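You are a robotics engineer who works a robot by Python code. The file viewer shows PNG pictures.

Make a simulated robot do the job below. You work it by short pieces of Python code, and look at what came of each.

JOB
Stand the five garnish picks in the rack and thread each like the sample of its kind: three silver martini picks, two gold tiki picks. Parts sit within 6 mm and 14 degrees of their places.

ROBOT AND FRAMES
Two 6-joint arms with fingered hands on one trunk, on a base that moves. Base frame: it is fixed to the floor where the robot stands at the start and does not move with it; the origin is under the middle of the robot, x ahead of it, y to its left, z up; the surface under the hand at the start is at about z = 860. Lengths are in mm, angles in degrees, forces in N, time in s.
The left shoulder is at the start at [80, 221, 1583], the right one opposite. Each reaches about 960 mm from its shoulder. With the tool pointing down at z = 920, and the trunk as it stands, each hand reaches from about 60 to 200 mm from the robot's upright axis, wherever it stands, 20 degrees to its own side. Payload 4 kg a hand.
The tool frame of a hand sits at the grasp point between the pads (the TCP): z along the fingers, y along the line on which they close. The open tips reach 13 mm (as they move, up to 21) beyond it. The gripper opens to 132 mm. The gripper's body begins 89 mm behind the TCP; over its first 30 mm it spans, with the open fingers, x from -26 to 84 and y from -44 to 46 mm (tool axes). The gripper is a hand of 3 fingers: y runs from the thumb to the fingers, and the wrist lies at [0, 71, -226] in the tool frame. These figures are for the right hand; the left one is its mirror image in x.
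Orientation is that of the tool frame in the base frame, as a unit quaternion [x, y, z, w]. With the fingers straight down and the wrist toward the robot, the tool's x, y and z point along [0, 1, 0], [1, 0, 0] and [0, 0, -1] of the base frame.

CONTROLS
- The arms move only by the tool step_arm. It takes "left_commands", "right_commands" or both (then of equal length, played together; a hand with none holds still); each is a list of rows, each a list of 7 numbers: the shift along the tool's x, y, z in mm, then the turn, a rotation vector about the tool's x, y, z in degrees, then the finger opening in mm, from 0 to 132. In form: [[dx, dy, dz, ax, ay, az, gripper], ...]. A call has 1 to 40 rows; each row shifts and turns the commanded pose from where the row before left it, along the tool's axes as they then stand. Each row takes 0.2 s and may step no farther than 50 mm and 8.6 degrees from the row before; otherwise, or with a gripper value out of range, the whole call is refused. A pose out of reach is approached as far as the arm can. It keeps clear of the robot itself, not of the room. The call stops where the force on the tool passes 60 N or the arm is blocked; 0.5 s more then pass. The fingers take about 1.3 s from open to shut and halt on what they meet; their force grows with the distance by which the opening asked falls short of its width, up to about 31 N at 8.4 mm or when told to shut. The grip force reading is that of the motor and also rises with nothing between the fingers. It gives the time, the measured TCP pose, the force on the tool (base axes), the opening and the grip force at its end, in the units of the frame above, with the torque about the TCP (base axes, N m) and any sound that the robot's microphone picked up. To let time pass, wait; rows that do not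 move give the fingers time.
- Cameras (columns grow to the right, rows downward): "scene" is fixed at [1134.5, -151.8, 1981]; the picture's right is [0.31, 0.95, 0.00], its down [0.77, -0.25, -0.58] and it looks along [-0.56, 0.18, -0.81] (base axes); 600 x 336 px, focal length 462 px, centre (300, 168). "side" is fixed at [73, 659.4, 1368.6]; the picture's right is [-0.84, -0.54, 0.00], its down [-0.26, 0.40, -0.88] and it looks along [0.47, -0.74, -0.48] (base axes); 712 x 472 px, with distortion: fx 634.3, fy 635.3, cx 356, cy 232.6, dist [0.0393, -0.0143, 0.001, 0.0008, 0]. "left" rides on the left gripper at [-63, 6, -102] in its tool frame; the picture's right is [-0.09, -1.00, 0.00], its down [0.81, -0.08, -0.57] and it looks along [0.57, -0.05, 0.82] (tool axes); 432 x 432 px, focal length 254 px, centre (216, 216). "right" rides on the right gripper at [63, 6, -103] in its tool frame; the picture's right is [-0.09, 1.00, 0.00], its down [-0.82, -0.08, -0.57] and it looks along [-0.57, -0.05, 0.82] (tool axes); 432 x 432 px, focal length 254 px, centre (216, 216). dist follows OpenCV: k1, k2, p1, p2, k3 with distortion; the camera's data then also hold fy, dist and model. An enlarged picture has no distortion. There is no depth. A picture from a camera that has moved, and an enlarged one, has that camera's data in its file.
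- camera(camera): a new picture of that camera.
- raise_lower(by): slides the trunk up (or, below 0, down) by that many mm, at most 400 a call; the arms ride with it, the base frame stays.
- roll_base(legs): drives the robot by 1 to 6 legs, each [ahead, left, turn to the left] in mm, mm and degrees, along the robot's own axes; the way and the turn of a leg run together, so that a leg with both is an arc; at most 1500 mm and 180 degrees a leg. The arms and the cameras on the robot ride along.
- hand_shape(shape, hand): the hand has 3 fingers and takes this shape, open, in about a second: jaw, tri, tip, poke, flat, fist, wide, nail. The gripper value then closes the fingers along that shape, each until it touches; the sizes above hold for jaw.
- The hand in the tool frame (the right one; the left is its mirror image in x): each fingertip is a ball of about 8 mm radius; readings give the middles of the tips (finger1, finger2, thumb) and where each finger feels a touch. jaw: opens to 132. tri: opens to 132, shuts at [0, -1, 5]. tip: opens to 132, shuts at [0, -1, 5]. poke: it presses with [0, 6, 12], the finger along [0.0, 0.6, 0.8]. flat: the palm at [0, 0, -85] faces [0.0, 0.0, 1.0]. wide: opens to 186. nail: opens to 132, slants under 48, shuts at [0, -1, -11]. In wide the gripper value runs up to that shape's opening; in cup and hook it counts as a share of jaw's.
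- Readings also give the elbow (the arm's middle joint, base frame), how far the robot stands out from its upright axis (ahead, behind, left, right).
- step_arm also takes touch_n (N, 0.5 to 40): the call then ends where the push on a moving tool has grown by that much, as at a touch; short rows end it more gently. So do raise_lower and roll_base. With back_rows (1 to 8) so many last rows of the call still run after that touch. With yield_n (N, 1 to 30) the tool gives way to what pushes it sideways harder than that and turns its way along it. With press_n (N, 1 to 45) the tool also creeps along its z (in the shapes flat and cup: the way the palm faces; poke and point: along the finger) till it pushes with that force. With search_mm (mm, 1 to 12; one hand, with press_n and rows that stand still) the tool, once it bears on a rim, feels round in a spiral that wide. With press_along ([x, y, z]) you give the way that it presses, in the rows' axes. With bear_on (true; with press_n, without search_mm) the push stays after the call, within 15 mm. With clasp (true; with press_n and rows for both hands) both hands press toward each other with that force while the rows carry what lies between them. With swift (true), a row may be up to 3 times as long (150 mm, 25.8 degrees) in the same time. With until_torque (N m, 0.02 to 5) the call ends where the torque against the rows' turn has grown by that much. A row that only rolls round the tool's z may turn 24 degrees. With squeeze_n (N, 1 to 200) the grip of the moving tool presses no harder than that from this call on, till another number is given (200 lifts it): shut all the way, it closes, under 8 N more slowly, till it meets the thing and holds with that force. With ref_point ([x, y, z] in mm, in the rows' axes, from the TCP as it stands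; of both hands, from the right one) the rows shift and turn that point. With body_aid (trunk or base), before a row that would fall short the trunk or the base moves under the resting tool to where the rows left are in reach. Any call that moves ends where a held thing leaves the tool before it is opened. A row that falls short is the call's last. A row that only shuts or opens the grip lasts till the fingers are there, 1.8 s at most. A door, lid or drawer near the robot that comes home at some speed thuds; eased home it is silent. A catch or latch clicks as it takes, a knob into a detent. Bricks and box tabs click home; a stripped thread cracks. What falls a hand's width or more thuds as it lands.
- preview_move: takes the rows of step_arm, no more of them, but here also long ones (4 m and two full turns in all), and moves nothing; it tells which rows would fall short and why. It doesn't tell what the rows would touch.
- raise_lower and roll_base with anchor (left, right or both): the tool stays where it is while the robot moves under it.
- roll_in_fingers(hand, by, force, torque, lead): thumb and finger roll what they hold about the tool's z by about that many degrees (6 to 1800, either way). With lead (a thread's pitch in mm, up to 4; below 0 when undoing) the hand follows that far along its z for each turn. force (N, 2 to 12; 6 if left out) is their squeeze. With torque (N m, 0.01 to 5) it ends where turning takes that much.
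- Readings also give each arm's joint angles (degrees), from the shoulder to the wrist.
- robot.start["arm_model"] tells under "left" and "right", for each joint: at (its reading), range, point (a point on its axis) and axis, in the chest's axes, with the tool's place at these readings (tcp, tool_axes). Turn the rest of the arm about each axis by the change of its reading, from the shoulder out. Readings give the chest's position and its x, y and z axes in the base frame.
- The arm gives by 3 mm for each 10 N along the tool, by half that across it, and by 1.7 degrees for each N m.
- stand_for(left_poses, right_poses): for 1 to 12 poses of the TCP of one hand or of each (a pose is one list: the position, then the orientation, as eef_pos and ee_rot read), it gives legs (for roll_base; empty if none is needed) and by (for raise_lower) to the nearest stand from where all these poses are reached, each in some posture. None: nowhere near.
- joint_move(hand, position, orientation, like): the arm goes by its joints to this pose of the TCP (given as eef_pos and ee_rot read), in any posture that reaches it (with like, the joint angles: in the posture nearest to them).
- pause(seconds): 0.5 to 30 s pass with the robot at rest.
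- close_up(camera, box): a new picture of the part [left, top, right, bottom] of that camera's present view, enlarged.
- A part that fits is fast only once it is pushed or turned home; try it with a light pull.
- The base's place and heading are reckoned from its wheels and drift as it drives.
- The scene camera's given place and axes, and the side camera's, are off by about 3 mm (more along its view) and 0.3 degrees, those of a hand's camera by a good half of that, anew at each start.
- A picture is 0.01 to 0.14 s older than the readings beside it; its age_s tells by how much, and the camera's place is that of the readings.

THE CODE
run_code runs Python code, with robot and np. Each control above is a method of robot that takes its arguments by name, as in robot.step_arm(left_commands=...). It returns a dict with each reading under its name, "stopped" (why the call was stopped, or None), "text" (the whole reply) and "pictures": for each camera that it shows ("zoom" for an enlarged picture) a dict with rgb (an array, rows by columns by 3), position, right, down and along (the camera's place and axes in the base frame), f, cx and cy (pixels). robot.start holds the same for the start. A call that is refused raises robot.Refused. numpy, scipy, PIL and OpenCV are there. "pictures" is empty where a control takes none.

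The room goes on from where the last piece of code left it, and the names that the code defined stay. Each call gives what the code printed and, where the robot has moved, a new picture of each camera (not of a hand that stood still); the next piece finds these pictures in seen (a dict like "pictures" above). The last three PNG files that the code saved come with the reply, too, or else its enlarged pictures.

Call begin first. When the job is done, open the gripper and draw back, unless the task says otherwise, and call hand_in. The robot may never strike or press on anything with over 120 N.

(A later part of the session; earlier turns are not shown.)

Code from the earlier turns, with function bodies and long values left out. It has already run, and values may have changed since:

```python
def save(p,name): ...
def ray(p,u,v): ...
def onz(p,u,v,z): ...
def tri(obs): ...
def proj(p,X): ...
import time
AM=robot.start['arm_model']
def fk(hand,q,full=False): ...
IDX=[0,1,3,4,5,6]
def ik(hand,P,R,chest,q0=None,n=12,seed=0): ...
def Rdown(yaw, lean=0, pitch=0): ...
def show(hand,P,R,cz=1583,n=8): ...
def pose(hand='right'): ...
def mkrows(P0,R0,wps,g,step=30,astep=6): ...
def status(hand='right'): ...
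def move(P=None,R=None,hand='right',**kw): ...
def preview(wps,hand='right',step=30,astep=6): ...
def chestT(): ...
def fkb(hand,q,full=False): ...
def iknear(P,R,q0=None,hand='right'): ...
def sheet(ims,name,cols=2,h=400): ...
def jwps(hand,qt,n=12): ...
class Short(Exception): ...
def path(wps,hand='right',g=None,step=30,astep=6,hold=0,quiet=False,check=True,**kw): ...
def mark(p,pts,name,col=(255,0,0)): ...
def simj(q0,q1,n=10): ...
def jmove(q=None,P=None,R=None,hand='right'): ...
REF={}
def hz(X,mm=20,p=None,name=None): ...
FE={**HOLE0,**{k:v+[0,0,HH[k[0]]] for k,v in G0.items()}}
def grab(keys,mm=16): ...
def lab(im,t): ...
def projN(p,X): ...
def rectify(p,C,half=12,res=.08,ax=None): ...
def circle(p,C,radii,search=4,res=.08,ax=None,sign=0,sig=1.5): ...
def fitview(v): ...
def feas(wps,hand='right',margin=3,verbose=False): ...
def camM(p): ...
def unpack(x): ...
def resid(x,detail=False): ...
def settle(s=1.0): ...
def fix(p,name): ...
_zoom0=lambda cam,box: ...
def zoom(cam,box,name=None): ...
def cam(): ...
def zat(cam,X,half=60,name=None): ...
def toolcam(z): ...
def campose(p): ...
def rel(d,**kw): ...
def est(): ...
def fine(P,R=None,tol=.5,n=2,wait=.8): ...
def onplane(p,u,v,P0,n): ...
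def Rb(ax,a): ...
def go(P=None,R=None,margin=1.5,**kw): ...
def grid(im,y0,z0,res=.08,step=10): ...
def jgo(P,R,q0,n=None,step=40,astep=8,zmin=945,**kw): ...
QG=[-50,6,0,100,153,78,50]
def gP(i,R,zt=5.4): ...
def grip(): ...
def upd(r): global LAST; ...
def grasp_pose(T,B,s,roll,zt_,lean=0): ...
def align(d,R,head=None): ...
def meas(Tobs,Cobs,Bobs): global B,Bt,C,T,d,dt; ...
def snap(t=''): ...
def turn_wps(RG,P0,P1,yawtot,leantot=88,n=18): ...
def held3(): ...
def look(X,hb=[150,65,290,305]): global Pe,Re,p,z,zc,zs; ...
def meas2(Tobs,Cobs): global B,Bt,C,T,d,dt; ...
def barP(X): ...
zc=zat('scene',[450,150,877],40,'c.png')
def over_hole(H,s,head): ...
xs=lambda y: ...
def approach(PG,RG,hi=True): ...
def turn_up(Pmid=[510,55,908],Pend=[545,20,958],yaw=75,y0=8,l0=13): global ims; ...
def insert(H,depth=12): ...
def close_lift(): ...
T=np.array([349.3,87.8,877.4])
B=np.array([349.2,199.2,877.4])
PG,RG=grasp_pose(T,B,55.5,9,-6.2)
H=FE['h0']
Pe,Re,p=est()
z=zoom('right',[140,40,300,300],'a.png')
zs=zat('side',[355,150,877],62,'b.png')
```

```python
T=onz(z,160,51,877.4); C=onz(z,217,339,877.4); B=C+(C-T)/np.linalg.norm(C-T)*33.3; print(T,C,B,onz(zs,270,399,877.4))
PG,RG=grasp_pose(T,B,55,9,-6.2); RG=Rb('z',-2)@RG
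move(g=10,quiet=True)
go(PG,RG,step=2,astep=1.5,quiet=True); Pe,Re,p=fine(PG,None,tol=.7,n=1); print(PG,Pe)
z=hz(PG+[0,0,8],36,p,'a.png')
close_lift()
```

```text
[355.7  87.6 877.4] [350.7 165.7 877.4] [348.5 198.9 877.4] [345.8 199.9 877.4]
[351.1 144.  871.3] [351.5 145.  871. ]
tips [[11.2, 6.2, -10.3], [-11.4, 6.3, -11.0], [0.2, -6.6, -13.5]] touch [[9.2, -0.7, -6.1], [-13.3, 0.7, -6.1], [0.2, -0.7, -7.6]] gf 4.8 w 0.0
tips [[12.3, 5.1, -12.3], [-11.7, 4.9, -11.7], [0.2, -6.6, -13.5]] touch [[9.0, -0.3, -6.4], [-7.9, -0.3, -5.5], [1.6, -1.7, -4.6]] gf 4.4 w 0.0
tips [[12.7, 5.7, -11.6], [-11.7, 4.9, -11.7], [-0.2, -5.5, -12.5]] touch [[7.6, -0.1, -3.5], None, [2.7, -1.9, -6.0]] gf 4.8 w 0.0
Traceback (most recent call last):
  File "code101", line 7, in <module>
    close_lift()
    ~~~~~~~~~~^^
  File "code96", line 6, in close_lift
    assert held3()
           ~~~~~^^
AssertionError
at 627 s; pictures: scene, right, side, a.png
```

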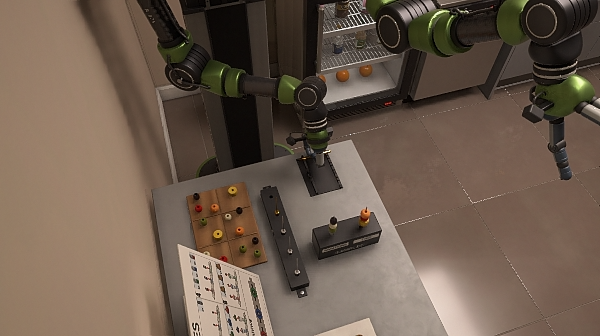

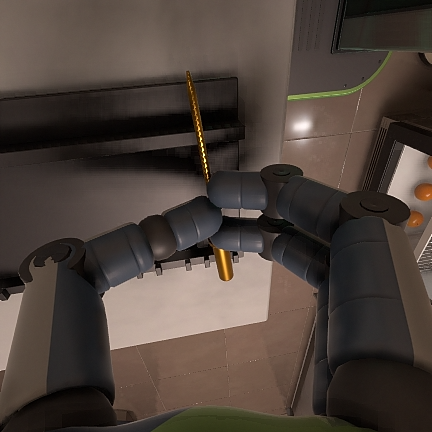

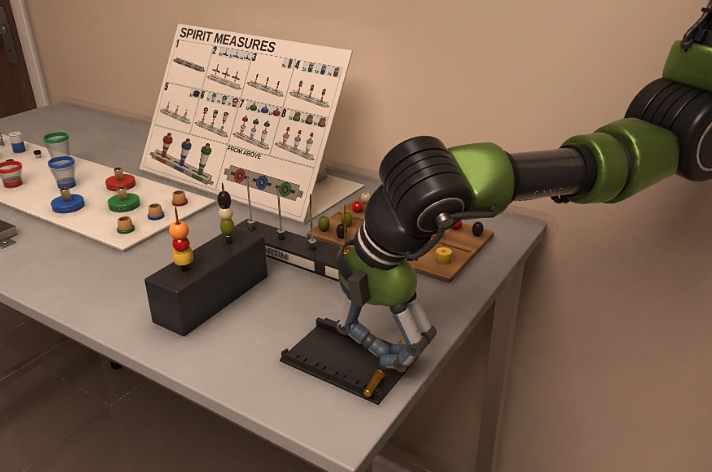

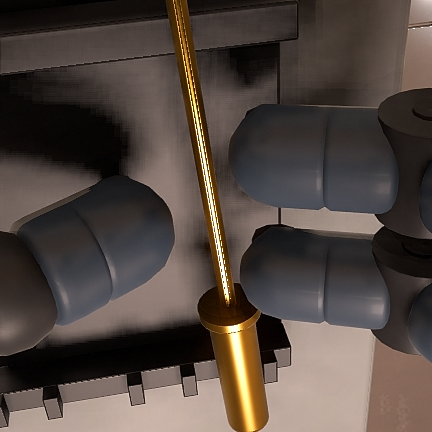

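```python
rel([0,0,-7.5],step=1.5,quiet=True); settle(.5); grip(); move(g=8,quiet=True); settle(.8)
Pe,Re,p=est(); print(Pe); z=zoom('right',[140,40,300,300],'a.png'); zs=zat('side',[355,150,877],62,'b.png')
```

```text
tips [[12.7, 5.7, -11.6], [-12.2, 4.5, -11.7], [-0.7, -4.5, -14.9]] touch [[7.5, 0.2, -5.4], [-7.4, -0.5, -6.8], [1.1, -0.4, -6.6]] gf 4.1 w 0.0
[351.4 145.2 872.1]
at 631 s; pictures: scene, right, side, a.png, b.png
```

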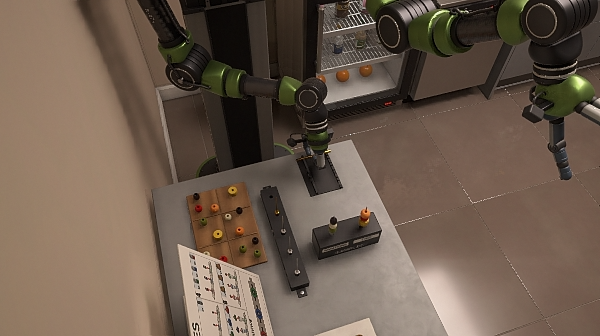

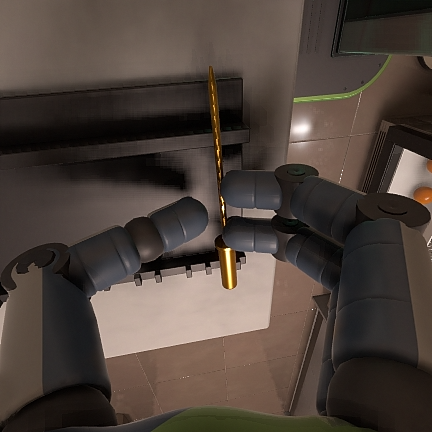

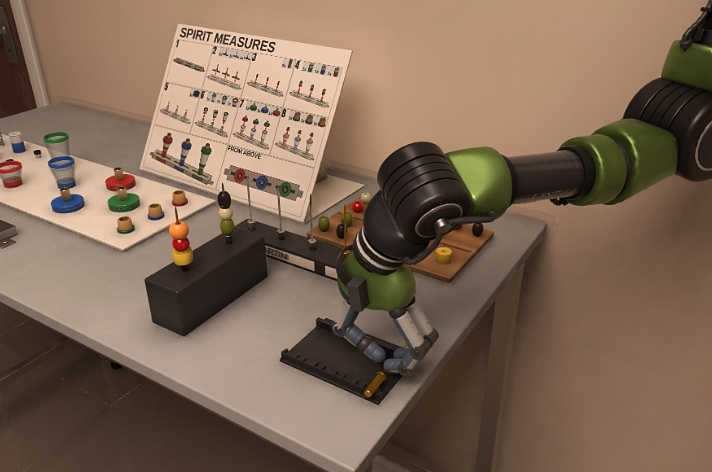

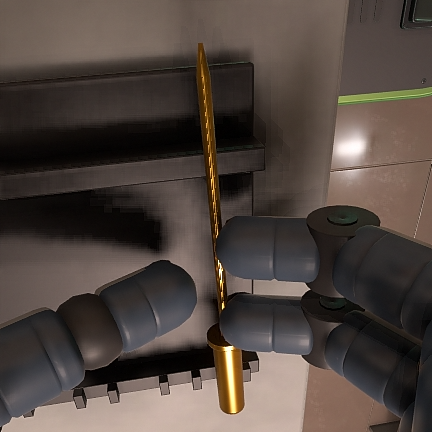

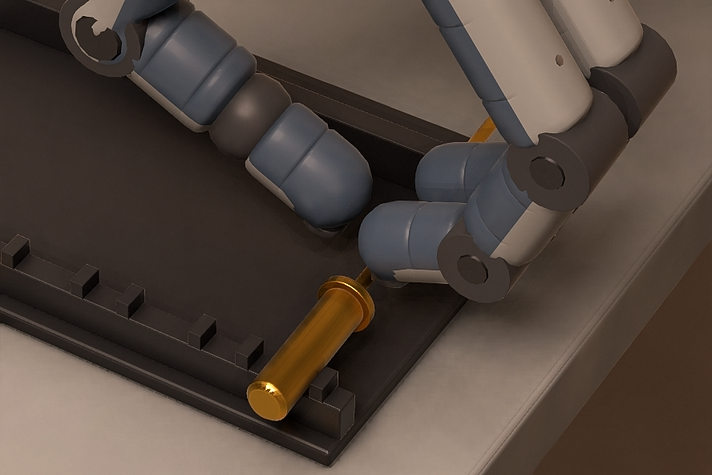

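```python
T=onz(z,200,42,877.4); C=onz(z,223,337,877.4); B=C+(C-T)/np.linalg.norm(C-T)*33.3; print(T,C,B,onz(zs,266,402,877.4))
T=np.array([349.3,T[1],877.4]); B=np.array([349.3,B[1],877.4])
PG,RG=grasp_pose(T,B,57,9,-6.2)
move(g=11,quiet=True)
go(PG,RG,step=2,astep=1.5,quiet=True); Pe,Re,p=fine(PG,None,tol=.7,n=1); print(PG,Pe)
a=hz(PG+[0,0,8],36,p)
r=move(g=0,squeeze_n=7,quiet=True); settle(1.5); grip()
b=hz(PG+[0,0,8],36,p)
rel([0,0,7],step=1,quiet=True)
for i in range(3): settle(2); grip()
sheet([a['rgb'],b['rgb'],hz(PG+[0,0,15],36)['rgb']],'a.png',cols=3,h=432)
```

```text
[349.8  87.8 877.4] [348.2 167.7 877.4] [347.5 201.  877.4] [346.  201.  877.4]
[348.3 144.  871.3] [348.  143.9 871.2]
tips [[12.4, 5.0, -11.6], [-12.3, 6.0, -10.8], [-0.4, -5.0, -12.9]] touch [[9.7, 0.4, -5.6], [-12.4, 0.6, -5.3], [0.6, -1.3, -5.5]] gf 7.5 w 0.0
tips [[12.4, 5.0, -11.6], [-12.3, 6.0, -10.8], [-0.4, -5.0, -12.9]] touch [[10.6, -0.3, -5.8], [-10.6, 0.3, -5.0], [1.2, -1.4, -5.3]] gf 7.0 w 0.0
tips [[12.4, 5.0, -11.6], [-12.3, 6.0, -10.8], [-0.4, -5.0, -12.9]] touch [[10.8, 0.0, -4.7], [-10.7, 0.3, -5.4], [0.6, -0.6, -6.3]] gf 6.4 w 0.0
tips [[12.4, 5.0, -11.6], [-12.3, 6.0, -10.8], [-0.4, -5.0, -12.9]] touch [[10.9, 0.4, -4.6], [-11.0, -0.3, -5.2], [1.4, -1.1, -6.1]] gf 7.1 w 0.0
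at 645 s; pictures: scene, right, side, a.png
```

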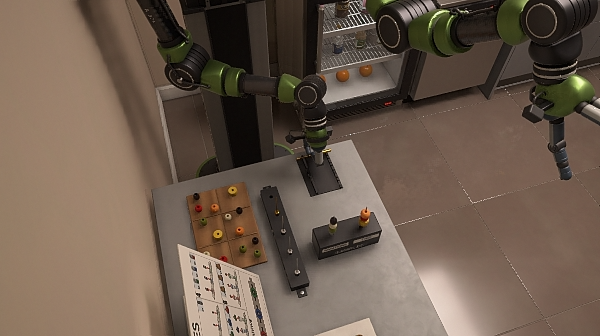

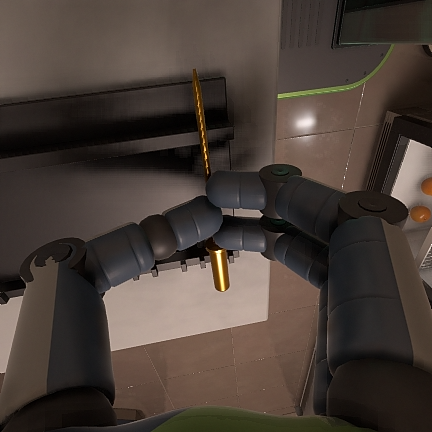

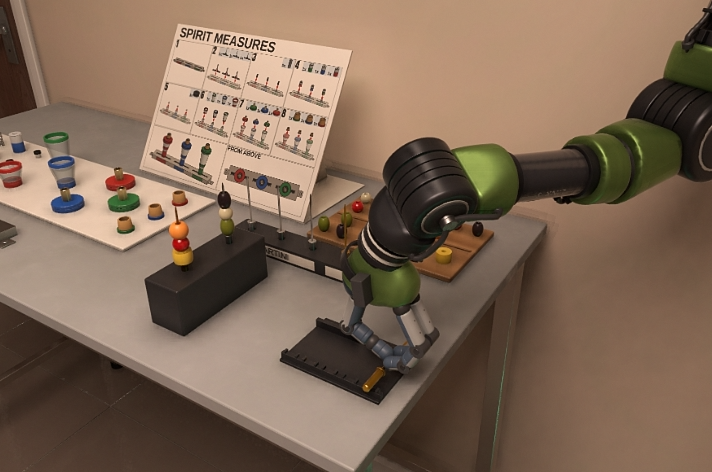

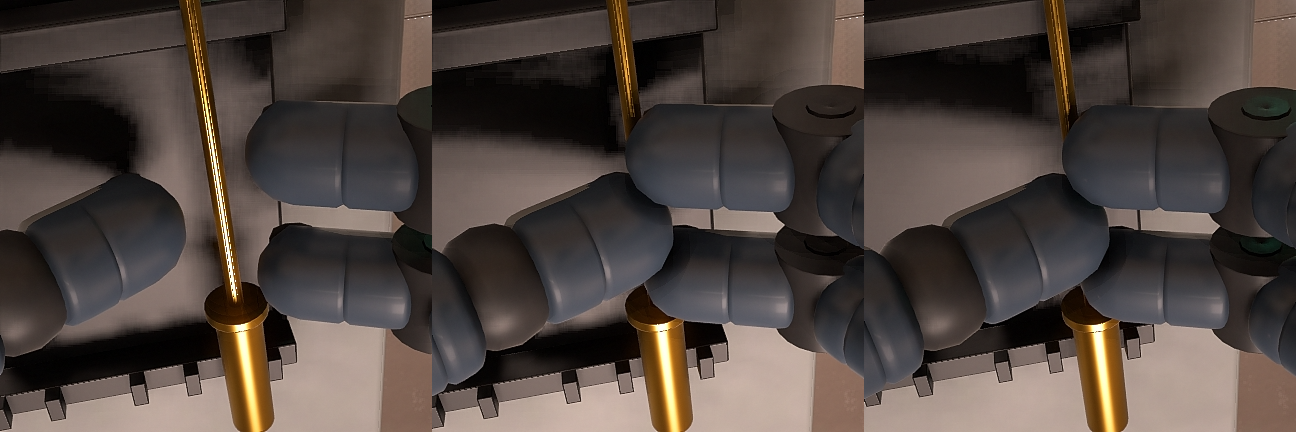

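```python
turn_up([425,58,908],[440,10,958],yaw=78); H=FE['h0']; over_hole(H,56.5,-24); z=zoom('right',[145,55,295,305],'c.png')
```

```text
tips [[12.4, 5.0, -11.6], [-12.3, 6.0, -10.8], [-0.4, -5.0, -12.9]] touch [[8.9, 0.3, -5.1], [-13.8, 0.3, -5.9], [0.6, -0.8, -6.1]] gf 7.0 w 0.0
tips [[12.4, 5.0, -11.6], [-12.3, 6.0, -10.8], [-0.4, -5.0, -12.9]] touch [[9.0, 0.0, -5.6], [-14.7, 0.7, -5.2], [0.5, -1.2, -5.8]] gf 6.9 w 0.0
tips [[12.4, 5.0, -11.6], [-12.3, 6.0, -10.8], [-0.4, -5.0, -12.9]] touch [[8.7, 0.2, -4.3], [-12.7, -0.2, -4.7], [1.3, -1.4, -6.3]] gf 6.9 w 0.0
tips [[12.4, 5.0, -11.6], [-12.3, 6.0, -10.8], [-0.4, -5.0, -12.9]] touch [[9.9, 0.9, -4.7], [-13.2, 0.2, -4.8], [1.0, -1.3, -6.0]] gf 6.9 w 0.0
tips [[12.4, 5.0, -11.6], [-12.3, 6.0, -10.8], [-0.4, -5.0, -12.9]] touch [[8.5, 0.1, -4.8], [-12.7, -0.2, -4.7], [0.7, -1.1, -5.3]] gf 6.5 w 0.0
tips [[12.4, 5.0, -11.6], [-12.3, 6.0, -10.8], [-0.4, -5.0, -12.9]] touch [[10.2, 1.0, -4.1], [-13.2, 0.1, -4.6], [1.1, -0.9, -5.6]] gf 7.0 w 0.0
right P [458.9 -15.6 948.6] z [0.91, -0.4, -0.03] q [-58, -12, 0, 81, 71, 45, 29] F [-0.5, -0.2, 0.5] w 0.0 gf 7.4 chest [5.0, 0.7, 1485.9] t 672.4
tips [[12.4, 5.0, -11.6], [-12.3, 6.0, -10.8], [-0.4, -5.0, -12.9]] touch [[9.9, -0.4, -4.6], [-13.4, 0.0, -4.9], [1.6, -0.9, -6.6]] gf 6.9 w 0.0
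at 673 s; pictures: scene, right, side, a.png, b.png, c.png
```

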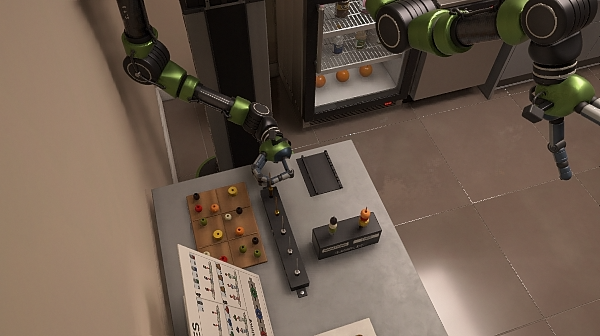

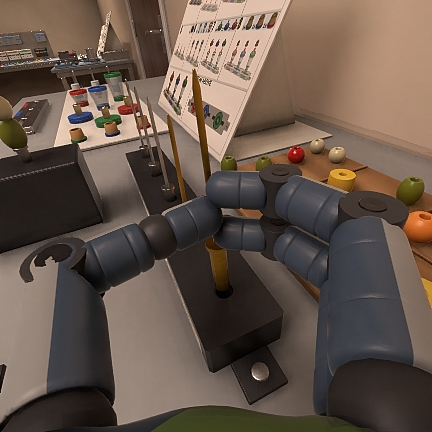

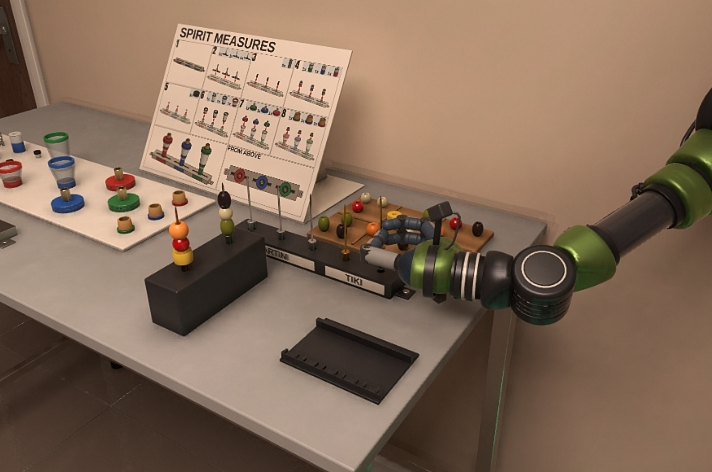

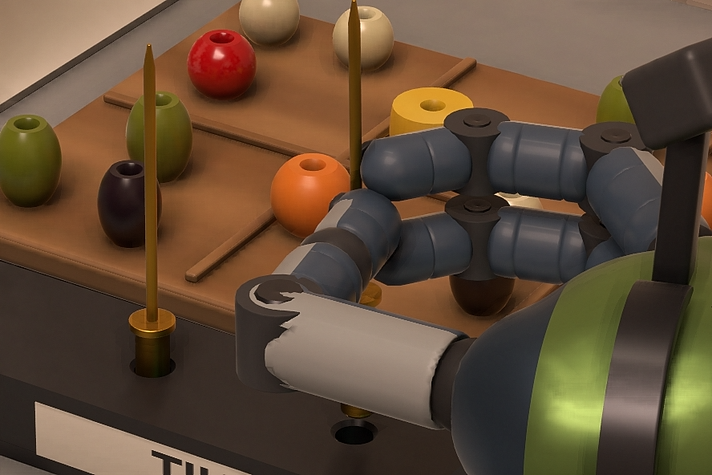

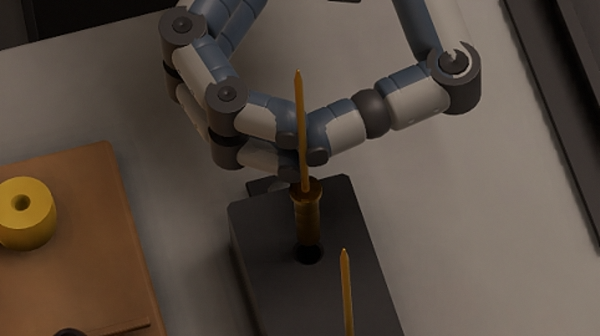

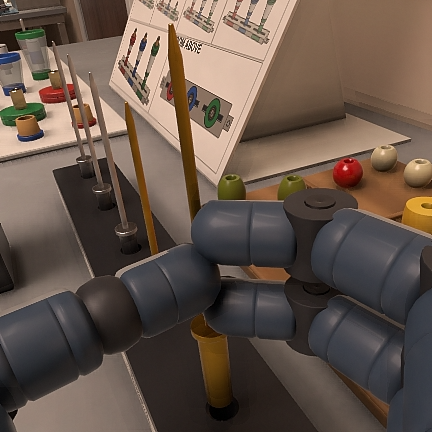

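```python
meas2([(z,171,24),(zc,298,69),(zs,354,-2)],[(z,208,323),(zc,306,189)])
insert(H)
```

```text
T [ 456.7  -14.3 1005.4] C [455.  -14.5 927.7] B [454.3 -14.6 894.4] err [0.9, 0.7, 0.4, 0.4, 0.4] len 77.8 d [0.021, 0.003, 1.0] tilt 1.2 Bt [-54.3  -0.3  -4. ] [1.0, -0.008, -0.013]
right P [460.6 -16.1 928.9] z [0.91, -0.4, -0.03] q [-58, -10, 0, 76, 67, 47, 34] F [1.5, 0.4, 0.1] w 0.0 gf 6.9 chest [5.1, 0.7, 1485.9] t 677.5
tips [[12.4, 5.0, -11.6], [-12.3, 6.0, -10.8], [-0.4, -5.0, -12.9]] touch [[8.2, -0.7, -5.2], [-15.3, -0.3, -5.7], [1.5, -0.9, -6.5]] gf 7.1 w 0.0
right P [ 459.1  -16.3 1027.3] z [0.91, -0.4, -0.03] q [-58, -16, 0, 99, 84, 42, 10] F [-0.2, -0.1, -0.2] w 9.5 gf 0.1 chest [5.0, 0.6, 1485.9] t 682.4
at 683 s; pictures: scene, right, side, a.png, b.png
```

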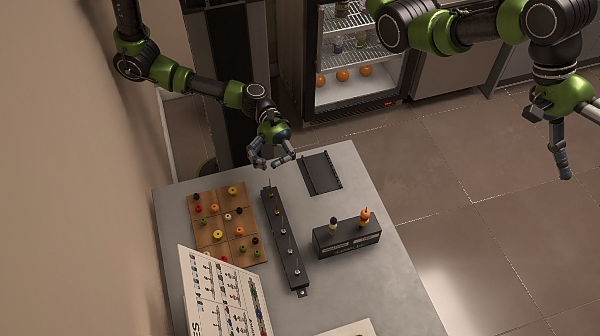

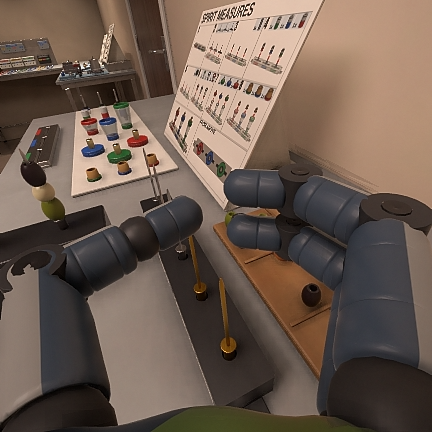

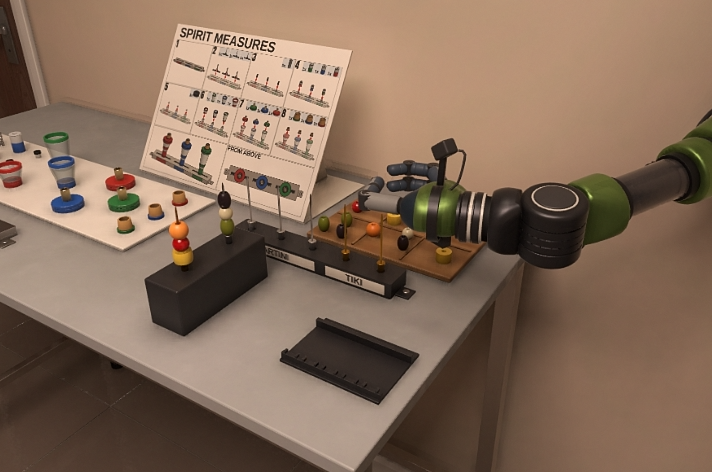

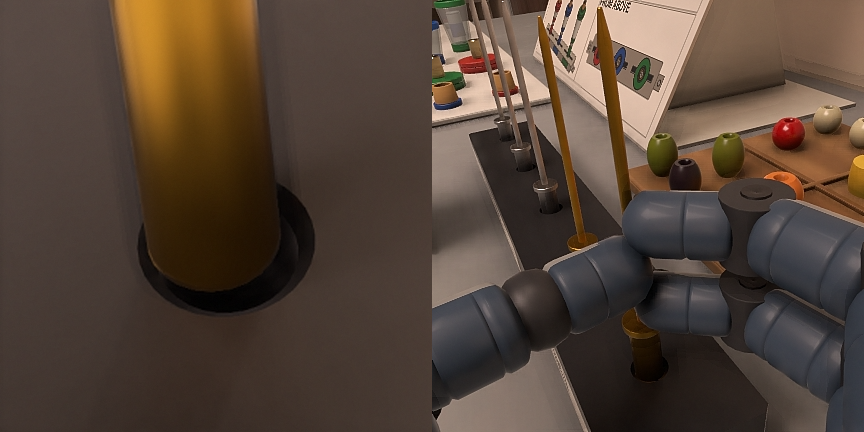

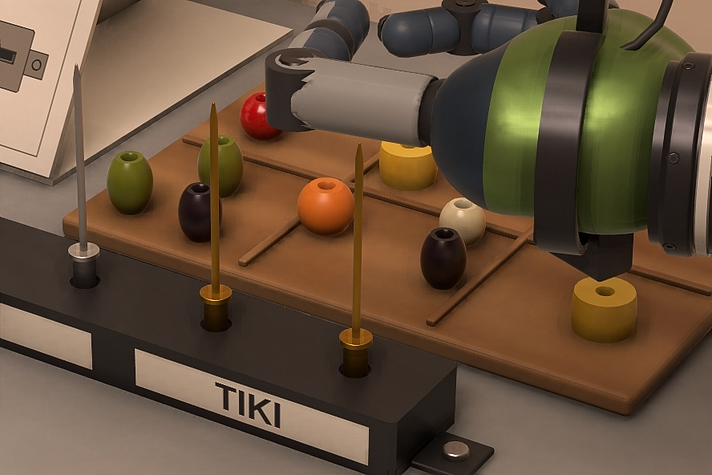

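```python
a=REF['side_samp']
for nm,wpx,X in (('o',82,[637.4,180.2,985]),('r',72,[637.4,180.2,968]),('y',85,[637.4,180.2,952]),('k',57,[637.3,95.9,995]),('w',59,[637.3,95.9,976]),('g',60,[637.3,95.9,957])):
    print(nm,round(wpx*((np.array(X)-a['position'])@a['along'])/a['f'],1),end='; ')
go([420,30,1060],None,quiet=True)
jgo([370,-40,1050],Rdown(140,-5),[-30,-10,0,125,148,90,60],g=30); settle()
zs=zat('side',[575,-15,935],105,'a.png'); zc=zat('scene',[575,-15,935],75,'b.png'); zb=zat('side',[500,-160,880],100,'c.png')
print()
for i in range(5): print(proj(zs,FE['h%d'%i]+[0,0,92.6]),proj(zc,FE['h%d'%i]+[0,0,92.6]))
```

```text
o 24.7; r 21.9; y 26.1; k 18.4; w 19.2; g 19.8; right P [ 370.3  -39.3 1050.9] z [0.06, 0.07, -1.0] q [-44, -5, 0, 131, 138, 109, 66] F [0.5, 0.5, 1.0] w 29.2 gf 0.1 chest [5.3, 0.8, 1485.9] t 689.5

[592.7 214.1] [245.6 -16.3]
[467.6 179.5] [270.8  57.5]
[350.2 146.8] [297.4 135.5]
[239.7 116.3] [325.7 218.2]
[135.6  87.3] [355.5 306.1]
at 691 s; pictures: scene, right, side, a.png, b.png, c.png
```

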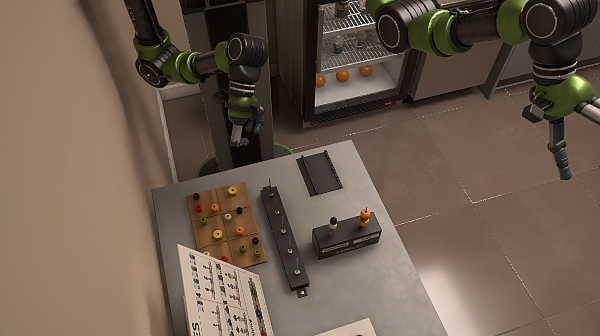

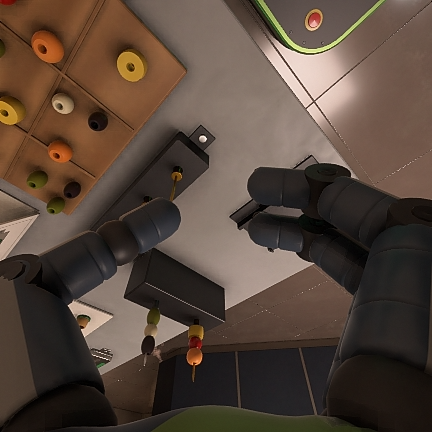

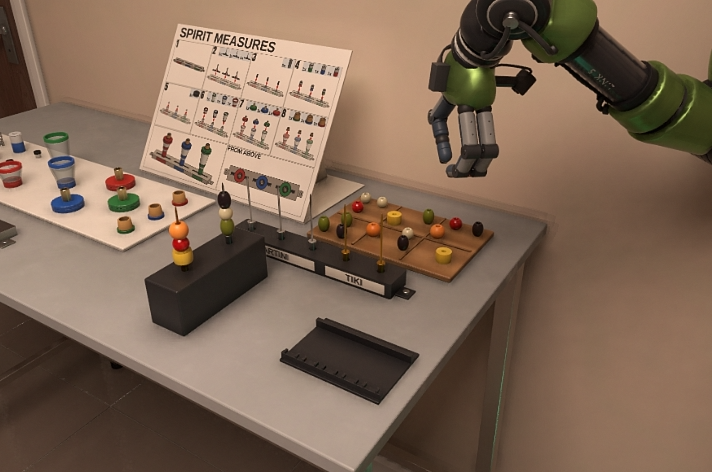

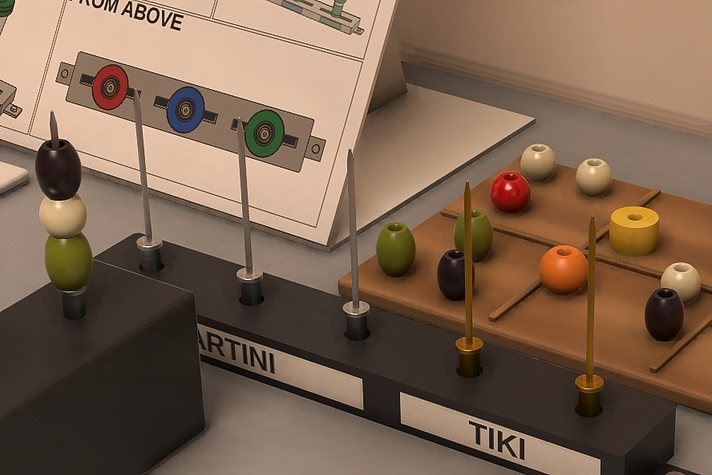

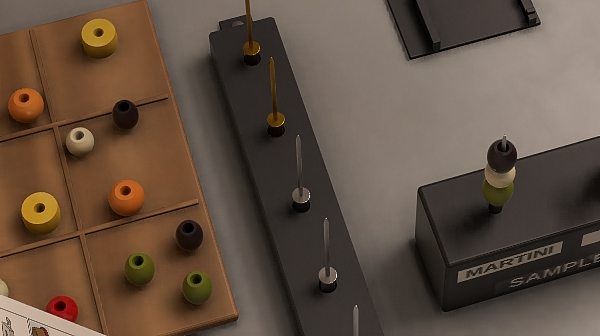

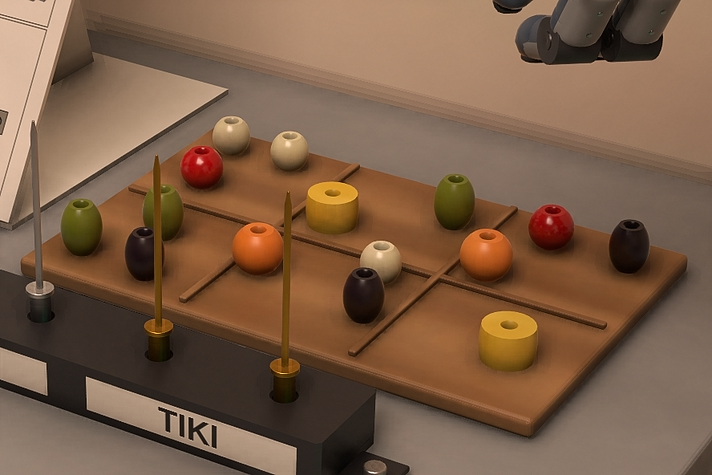

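```python
print(tri([(zb,22,258),(zc,237,315)]), tri([(zb,183,298),(zc,197,203)]), tri([(zb,353,352),(zc,167,101)]))
FE['w3']=onz(zb,232,121,888); FE['k3']=onz(zb,631,224,892.8); print(FE['w3'],FE['k3'],onz(zb,290,136,888),FE['w2'])
RAD={'y':13,'r':11,'o':12.4,'k':9.2,'w':9.6,'g':10}; ZB=870.0
HT={'y':886.8-ZB,'r':888.6-ZB,'o':890.7-ZB,'k':892.8-ZB,'w':888-ZB,'g':894.9-ZB}
def gpar(c):
    R=RAD[c]; th=R+8.6; fi=np.sqrt((R+8)**2-144); return (th-fi)/2, th+fi-16.5   # y offset of centre, width at contact
def handcaps(g):
    h=g/2+8.2; caps=[]
    for x in (12,-12):
        caps+= [([x,h,5.3],[x,h+16,-11],9),([x,h+16,-11],[x,h+27,-42],10),([x,h+27,-42],[x,33,-88],11)]
    caps+=[([0,-h,3.7],[0,-h-28,-38],9.5),([0,-h-28,-38],[0,-32,-88],11),([0,-15,-112],[0,20,-112],30),([63,6,-112],[72,6,-118],18),([-40,0,-112],[-40,0,-135],16),([0,10,-140],[0,50,-200],34),([0,71,-226],[0,71,-226],55)]
    return caps
def cappts(g):
    o=[]
    for a,b,r in handcaps(g):
        for s in np.linspace(0,1,7): o.append(np.r_[np.array(a)*(1-s)+np.array(b)*s,r])
    return np.array(o)
def clearance(P,R,g,others,picks=True,skip=None):
    cp=cappts(g); X=P+cp[:,:3]@R.T; r=cp[:,3]; best=(99,'')
    for k in others:
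        c=FE[k]; zz=np.clip(X[:,2],ZB,c[2]-(0 if k[0]=='y' else RAD[k[0]]*.6))
        if k[0]=='y': dd=np.hypot(np.clip(np.hypot(X[:,0]-c[0],X[:,1]-c[1])-13,0,None),X[:,2]-zz)-r
        else: dd=np.linalg.norm(X-np.c_[np.full(len(X),c[0]),np.full(len(X),c[1]),zz],axis=1)-RAD[k[0]]-r
        best=min(best,(dd.min(),k))
    for i in range(5):
        if i==skip: continue
        c=FE['h%d'%i]; zz=np.clip(X[:,2],885,975)
        dd=np.linalg.norm(X-np.c_[np.full(len(X),c[0]),np.full(len(X),c[1]),zz],axis=1)-r-np.where(zz<962,13,2); best=min(best,(dd.min(),'h%d'%i))
    # card (slab and its foot), samples, wall
    yc=-111-(X[:,2]-860)*147/300
    dd=np.hypot(np.clip(664-X[:,0],0,None),np.clip((X[:,1]-yc)*.9,0,None)); dd=np.where(X[:,2]>1165,np.hypot(dd,X[:,2]-1165),dd)-r; best=min(best,(dd.min(),'card'))
    dd=np.linalg.norm(np.clip(np.array([608,52,800])-X,0,None)+np.clip(X-[667,225,931],0,None),axis=1)-r; best=min(best,(dd.min(),'box'))
    dd=np.linalg.norm(X-np.c_[np.full(len(X),637.3),np.full(len(X),96),np.clip(X[:,2],930,1023)],axis=1)-r-10; best=min(best,(dd.min(),'sample'))
    best=min(best,((X[:,1]+330-r).min(),'wall'))
    return best
ORDER=[('y1',0),('y2',1),('g1',4),('g2',3),('g3',2),('r2',0),('r1',1),('w1',2),('w2',3),('w3',4),('o2',0),('o1',1),('k2',4),('k1',3),('k3',2)]
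left=[k for k,_ in ORDER]
for k,h in ORDER:
    left.remove(k); yo,w=gpar(k[0]); s=''
    for yaw in range(80,181,20):
        R=Rdown(yaw); P=np.r_[FE[k][:2],ZB+11+4.5]-R[:,1]*yo
        c=clearance(P,R,w+9,left); s+=' %d:%3.0f(%s)'%(yaw,c[0],c[1])
    print(k,'%.1f %.1f'%(yo,w),s)
```

```text
(array([630.7, -76.1, 869.9]), [0.2673105053410259, 0.26731050534104983]) (array([545.3, -80.4, 872.3]), [0.4087765670351492, 0.40877656703520204]) (array([460.2, -80.5, 870.8]), [1.3704613500759923, 1.3704613500759442])
[ 605.9 -222.1  888. ] [ 390.1 -215.6  892.8] [ 572.5 -222.4  888. ] [ 572.5 -222.   888. ]
y1 2.2 22.3  80: 32(o2) 100: 22(o2) 120: 16(o2) 140: 19(o2) 160: 19(k1) 180: 14(k1)
y2 2.2 22.3  80:  3(o1) 100: -0(o1) 120:  4(w1) 140:  8(w1) 160:  4(w1) 180:  2(g3)
g1 2.6 15.5  80: -0(g2) 100:  7(k2) 120:  0(k2) 140: -8(k2) 160: -9(k2) 180: -7(k2)
g2 2.6 15.5  80: -8(k2) 100: -8(k2) 120: -7(k2) 140: -8(k2) 160: -0(k2) 180:  3(o1)
g3 2.6 15.5  80:  7(o2) 100: -1(o2) 120: -3(o2) 140: -1(o2) 160: -2(o2) 180: -0(r2)
r2 2.4 17.8  80: -5(o2) 100: -7(o2) 120: -0(o2) 140: -5(k3) 160:-11(k3) 180: -4(k3)
r1 2.4 17.8  80: -2(w3) 100: -6(w3) 120: -2(w3) 140:  7(w3) 160:  5(card) 180:  2(card)
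w1 2.7 14.6  80:-12(k1) 100: -7(k1) 120:-10(k1) 140: -9(k1) 160: -2(k1) 180: -0(o2)
w2 2.7 14.6  80:  5(w3) 100: 13(w3) 120: 10(w3) 140:  3(w3) 160: -5(w3) 180:-10(w3)
w3 2.7 14.6  80:  3(card) 100:  2(card) 120:  6(card) 140:  8(card) 160: -1(card) 180: -4(card)
o2 2.3 21.0  80: 13(k1) 100: 16(k1) 120: 26(k1) 140: 36(k3) 160: 27(k3) 180: 15(k3)
o1 2.3 21.0  80:  5(k2) 100: 15(k2) 120: 17(k1) 140:  8(k1) 160:  9(k1) 180:  8(k1)
k2 2.7 13.6  80:  8(h2) 100:  7(h2) 120: 11(h2) 140: 24(h2) 160: 29(h2) 180: 24(h2)
k1 2.7 13.6  80: 27(h0) 100: 29(h0) 120: 27(h0) 140: 35(h0) 160: 48(h0) 180: 44(h0)
k3 2.7 13.6  80: 54(wall) 100: 54(wall) 120: 60(wall) 140: 43(wall) 160: 30(wall) 180: 24(wall)
at 691 s; pictures: none, as the robot has not moved
```

```python
ALL=[k for k,_ in ORDER]
def plan(yaws,left,cnt,extra=7):
    left=list(left); cnt=dict(cnt); out=[]
    prev={'w':'g','k':'w','r':'y','o':'r'}
    while left:
        cands=[]
        for k in left:
            if k[0] in prev and cnt[prev[k[0]]]<=cnt[k[0]]: continue
            yo,w=gpar(k[0]); oth=[o for o in left if o!=k and np.linalg.norm(FE[o][:2]-FE[k][:2])<100]
            for yaw in yaws:
                R=Rdown(yaw); P=np.r_[FE[k][:2],ZB+11+4.5]-R[:,1]*yo
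                c=clearance(P,R,w+extra,oth); cands.append((round(c[0],1),k,yaw,c[1]))
        b=max(cands); out.append(b); left.remove(b[1]); cnt[b[1][0]]+=1
    return out
c0=dict.fromkeys('gwkyro',0)
for o in plan(range(70,186,5),ALL,c0): print(o)
print()
for o in plan(list(range(70,186,5))+list(range(200,290,5)),ALL,c0): print(o)
```

```text
(np.float64(35.0), 'y1', 75, 'k1')
(np.float64(9.6), 'r1', 150, 'card')
(np.float64(15.6), 'o1', 120, 'y2')
(np.float64(21.8), 'y2', 75, 'g3')
(np.float64(11.3), 'g3', 70, 'o2')
(np.float64(13.9), 'w2', 110, 'w3')
(np.float64(16.5), 'k3', 110, 'r2')
(np.float64(21.5), 'r2', 180, 'o2')
(np.float64(27.9), 'o2', 145, 'w1')
(np.float64(8.5), 'g2', 185, 'k2')
(np.float64(17.3), 'g1', 70, 'h3')
(np.float64(11.9), 'w3', 135, 'card')
(np.float64(29.1), 'k2', 160, 'h2')
(np.float64(6.5), 'w1', 185, 'k1')
(np.float64(49.4), 'k1', 165, 'h0')

(np.float64(35.0), 'y1', 75, 'k1')
(np.float64(9.6), 'r1', 150, 'card')
(np.float64(15.6), 'o1', 120, 'y2')
(np.float64(21.8), 'y2', 75, 'g3')
(np.float64(11.3), 'g3', 70, 'o2')
(np.float64(13.9), 'w2', 110, 'w3')
(np.float64(16.5), 'k3', 110, 'r2')
(np.float64(21.5), 'r2', 180, 'o2')
(np.float64(27.9), 'o2', 145, 'w1')
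(np.float64(8.5), 'g2', 185, 'k2')
(np.float64(17.3), 'g1', 70, 'h3')
(np.float64(16.2), 'w1', 215, 'k1')
(np.float64(49.4), 'k1', 165, 'h0')
(np.float64(11.9), 'w3', 135, 'card')
(np.float64(31.3), 'k2', 210, 'h3')
at 691 s; pictures: none, as the robot has not moved
```

```python
rg=np.array(AM['right']['range'])
def okq(P,yaw,cz,m=2):
    s=ik('right',P,Rdown(yaw),[5,1,cz],q0=[-25,5,0,100,145,90,180-yaw+15])
    return bool(s) and min((s[0]-rg[:,0])[IDX].min(),(rg[:,1]-s[0])[IDX].min())>m and s[0][3]>12
t0=time.time()
for cz in (1485,1545):
    print('cz',cz)
    for nm in ('y1','y2','g3','g2','g1','r2','w1','w3','k3','h0','h2','h4'):
        zs_=(885,940) if nm[0]!='h' else (912,1005)
        ok=[y for y in range(70,191,10) if all(okq(np.r_[FE[nm][:2],z_],y,cz) for z_ in zs_)]
        print(' ',nm,(ok[0],ok[-1]) if ok else None,end='')
    print()
for i in range(5):
    print(i,[(y,'%.0f %s'%min(clearance(np.r_[FE['h%d'%i][:2],z_]-Rdown(y)[:,1]*2.5,Rdown(y),28,[],skip=i) for z_ in (913,935,960))) for y in (100,110,120,130,140)])
print(time.time()-t0)
```

```text
cz 1485
  y1 (110, 170)  y2 (90, 160)  g3 (90, 150)  g2 (80, 160)  g1 (80, 170)  r2 (90, 150)  w1 (100, 160)  w3 (70, 150)  k3 (90, 160)  h0 (130, 180)  h2 (110, 170)  h4 (130, 170)
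cz 1545
  y1 (90, 170)  y2 (70, 160)  g3 (70, 160)  g2 (70, 160)  g1 (80, 170)  r2 (80, 160)  w1 (80, 170)  w3 (70, 150)  k3 (80, 160)  h0 (110, 180)  h2 (90, 170)  h4 (160, 170)
0 [(100, '34 h1'), (110, '34 h1'), (120, '30 h1'), (130, '23 h1'), (140, '15 h1')]
1 [(100, '26 h0'), (110, '22 h0'), (120, '17 h0'), (130, '11 h0'), (140, '3 h0')]
2 [(100, '26 h1'), (110, '22 h1'), (120, '17 h1'), (130, '11 h1'), (140, '3 h1')]
3 [(100, '16 box'), (110, '16 box'), (120, '17 box'), (130, '11 h2'), (140, '3 h2')]
4 [(100, '22 box'), (110, '23 h3'), (120, '17 h3'), (130, '11 h3'), (140, '3 h3')]
7.312039375305176
at 691 s; pictures: none, as the robot has not moved
```

```python
upd(robot.hand_shape(shape='jaw',hand='right')); move(g=40,quiet=True)
LEFT=list(ALL)
def relook(k,p=None):
    z=hz(FE[k],15,p)
    if z is None: return None,None,None
    X,r,s,im=circle(z,FE[k],np.arange(3.6,3.91,.1),4); return X,s,im
def hover(k,yaw,extra=8):
    yo,w=gpar(k[0]); R=Rdown(yaw); P=np.r_[FE[k][:2],925]-R[:,1]*yo
    go(P,R,g=w+extra,step=20,astep=5,quiet=True); settle(.8)
    Pe,Re,p=est(); X,s,im=relook(k,p); print(k,'seen off by',X-FE[k],round(s,2)); return R,im
k='y1'; go([395,-90,1000],Rdown(135),quiet=True); R,im=hover(k,135)
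yo,w=gpar('y'); P=np.r_[FE[k][:2],903]-R[:,1]*yo
go(P,R,step=8,quiet=True); Pe,Re,p=fine(P,R,n=1)
r=rel([P[0]-Pe[0],P[1]-Pe[1],-24],step=1.5,touch_n=2); settle(.6); grip(); print(est()[0],LAST['right_mean force'])
z=zoom('right',[150,140,290,280],'a.png'); zs=zat('side',FE[k],45,'b.png')
```

```text
y1 seen off by [-0.1  0.8  0. ] 0.28
STOPPED: stopped in row 16 (right hand): the force on the tool changed by as much as was asked; the commanded pose now lies on the row's line, as far along as the tool got
right P [ 401.6 -115.   885.7] z [-0.0, 0.0, -1.0] q [-30, -11, 0, 108, 142, 86, 74] F [-0.7, -0.6, 0.4] w 31.2 gf 0.0 chest [3.8, -0.1, 1484.2] t 703.6
tips [[12.6, 24.2, 5.2], [-11.2, 23.0, 4.5], [-0.2, -23.9, 4.1]] touch None gf 0.1 w 31.2
[ 401.6 -115.4  884.9] [0.18, 0.25, 0.18]
at 704 s; pictures: scene, right, side, a.png, b.png
```

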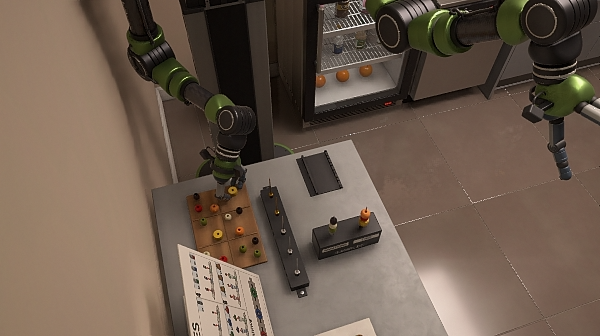

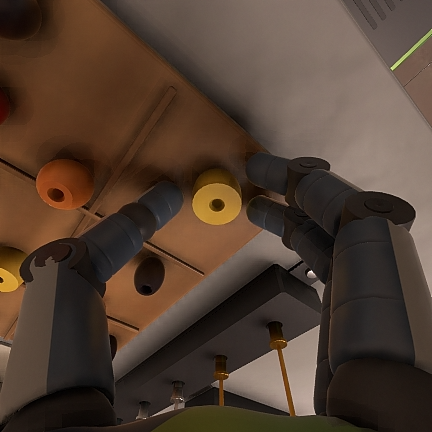

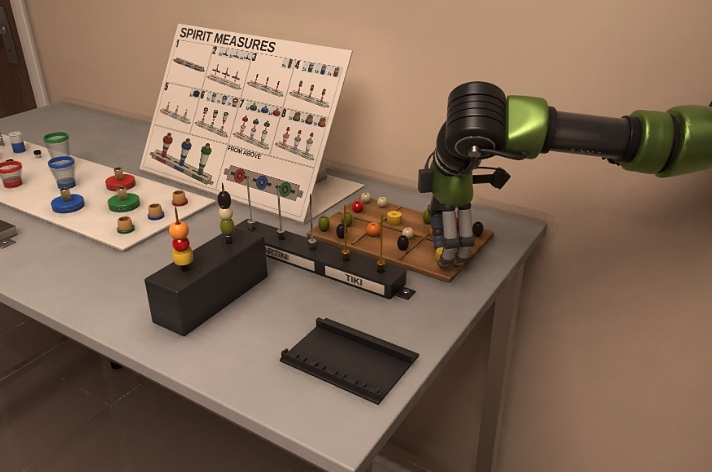

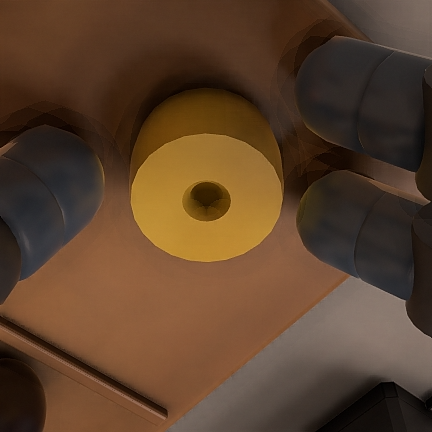

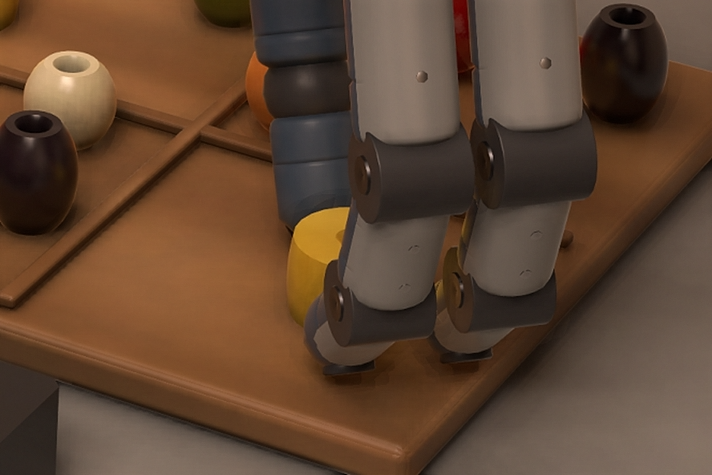

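```python
def intool(zt,guess=(0,2.3),search=4):
    tc=toolcam({'f':253.8,'cx':216,'cy':216}); X0=np.array([guess[0],guess[1],zt]); c=proj(tc,X0); h=38
    z=toolcam(zoom('right',[c[0]-h,c[1]-h,c[0]+h,c[1]+h]))
    X,r,s,im=circle(z,X0,np.arange(3.5,4.01,.1),search,ax=(np.array([0,1.,0]),np.array([-1.,0,0])))
    return X,r,s,im,z
Pe,Re,p=est(); X,r_,s,im,z=intool(Pe[2]-FE[k][2]); print(X,r_,s)
rel(Re@np.array([X[0],X[1]-yo,0])+[0,0,.5],quiet=True); settle(.6)
Pe,Re,p=est(); ZT=Pe[2]-FE[k][2]; X,r_,s,im,z=intool(ZT); print(X,r_,s); ims=[im]
r=move(g=0,squeeze_n=4,quiet=True); settle(.6); grip(); X,r_,s,im,z=intool(ZT); print(X,r_,s); ims.append(im)
rel([0,0,6],step=2,quiet=True)
for i in range(2):
    settle(2); grip(); X,r_,s,im,z=intool(ZT); print(X,r_,s); ims.append(im)
sheet(ims,'a.png',cols=4,h=300); save(z,'b.png'); zs=zat('side',FE[k],45,'c.png')
```

```text
[-1.1  1.4 -1.8] 3.7 0.28153669834136963
[-1.2  2.2 -1.4] 3.8000000000000003 0.2816680371761322
tips [[11.4, 15.0, 5.4], [-12.5, 19.0, 4.5], [0.2, -16.3, 3.8]] touch [[7.9, 9.9, 5.0], [-9.1, 13.4, 5.6], [-0.7, -10.9, 6.0]] gf 2.6 w 16.8
[-1.2  2.7 -1.4] 3.8000000000000003 0.28240540623664856
tips [[11.4, 15.0, 5.4], [-12.5, 19.0, 4.5], [-0.1, -16.9, 3.3]] touch [[7.8, 10.2, 4.9], [-9.4, 12.3, 4.6], [-0.8, -9.5, 4.7]] gf 3.3 w 16.8
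[-1.2  2.6 -1.4] 3.7 0.28209593892097473
tips [[11.4, 15.0, 5.4], [-12.5, 19.0, 4.5], [-0.1, -16.9, 3.3]] touch [[7.4, 9.6, 5.8], [-9.4, 12.8, 4.9], [-1.3, -9.1, 5.0]] gf 2.9 w 16.8
[-1.2  2.6 -1.4] 3.7 0.282082736492157
at 712 s; pictures: scene, right, side, a.png, b.png, c.png
```

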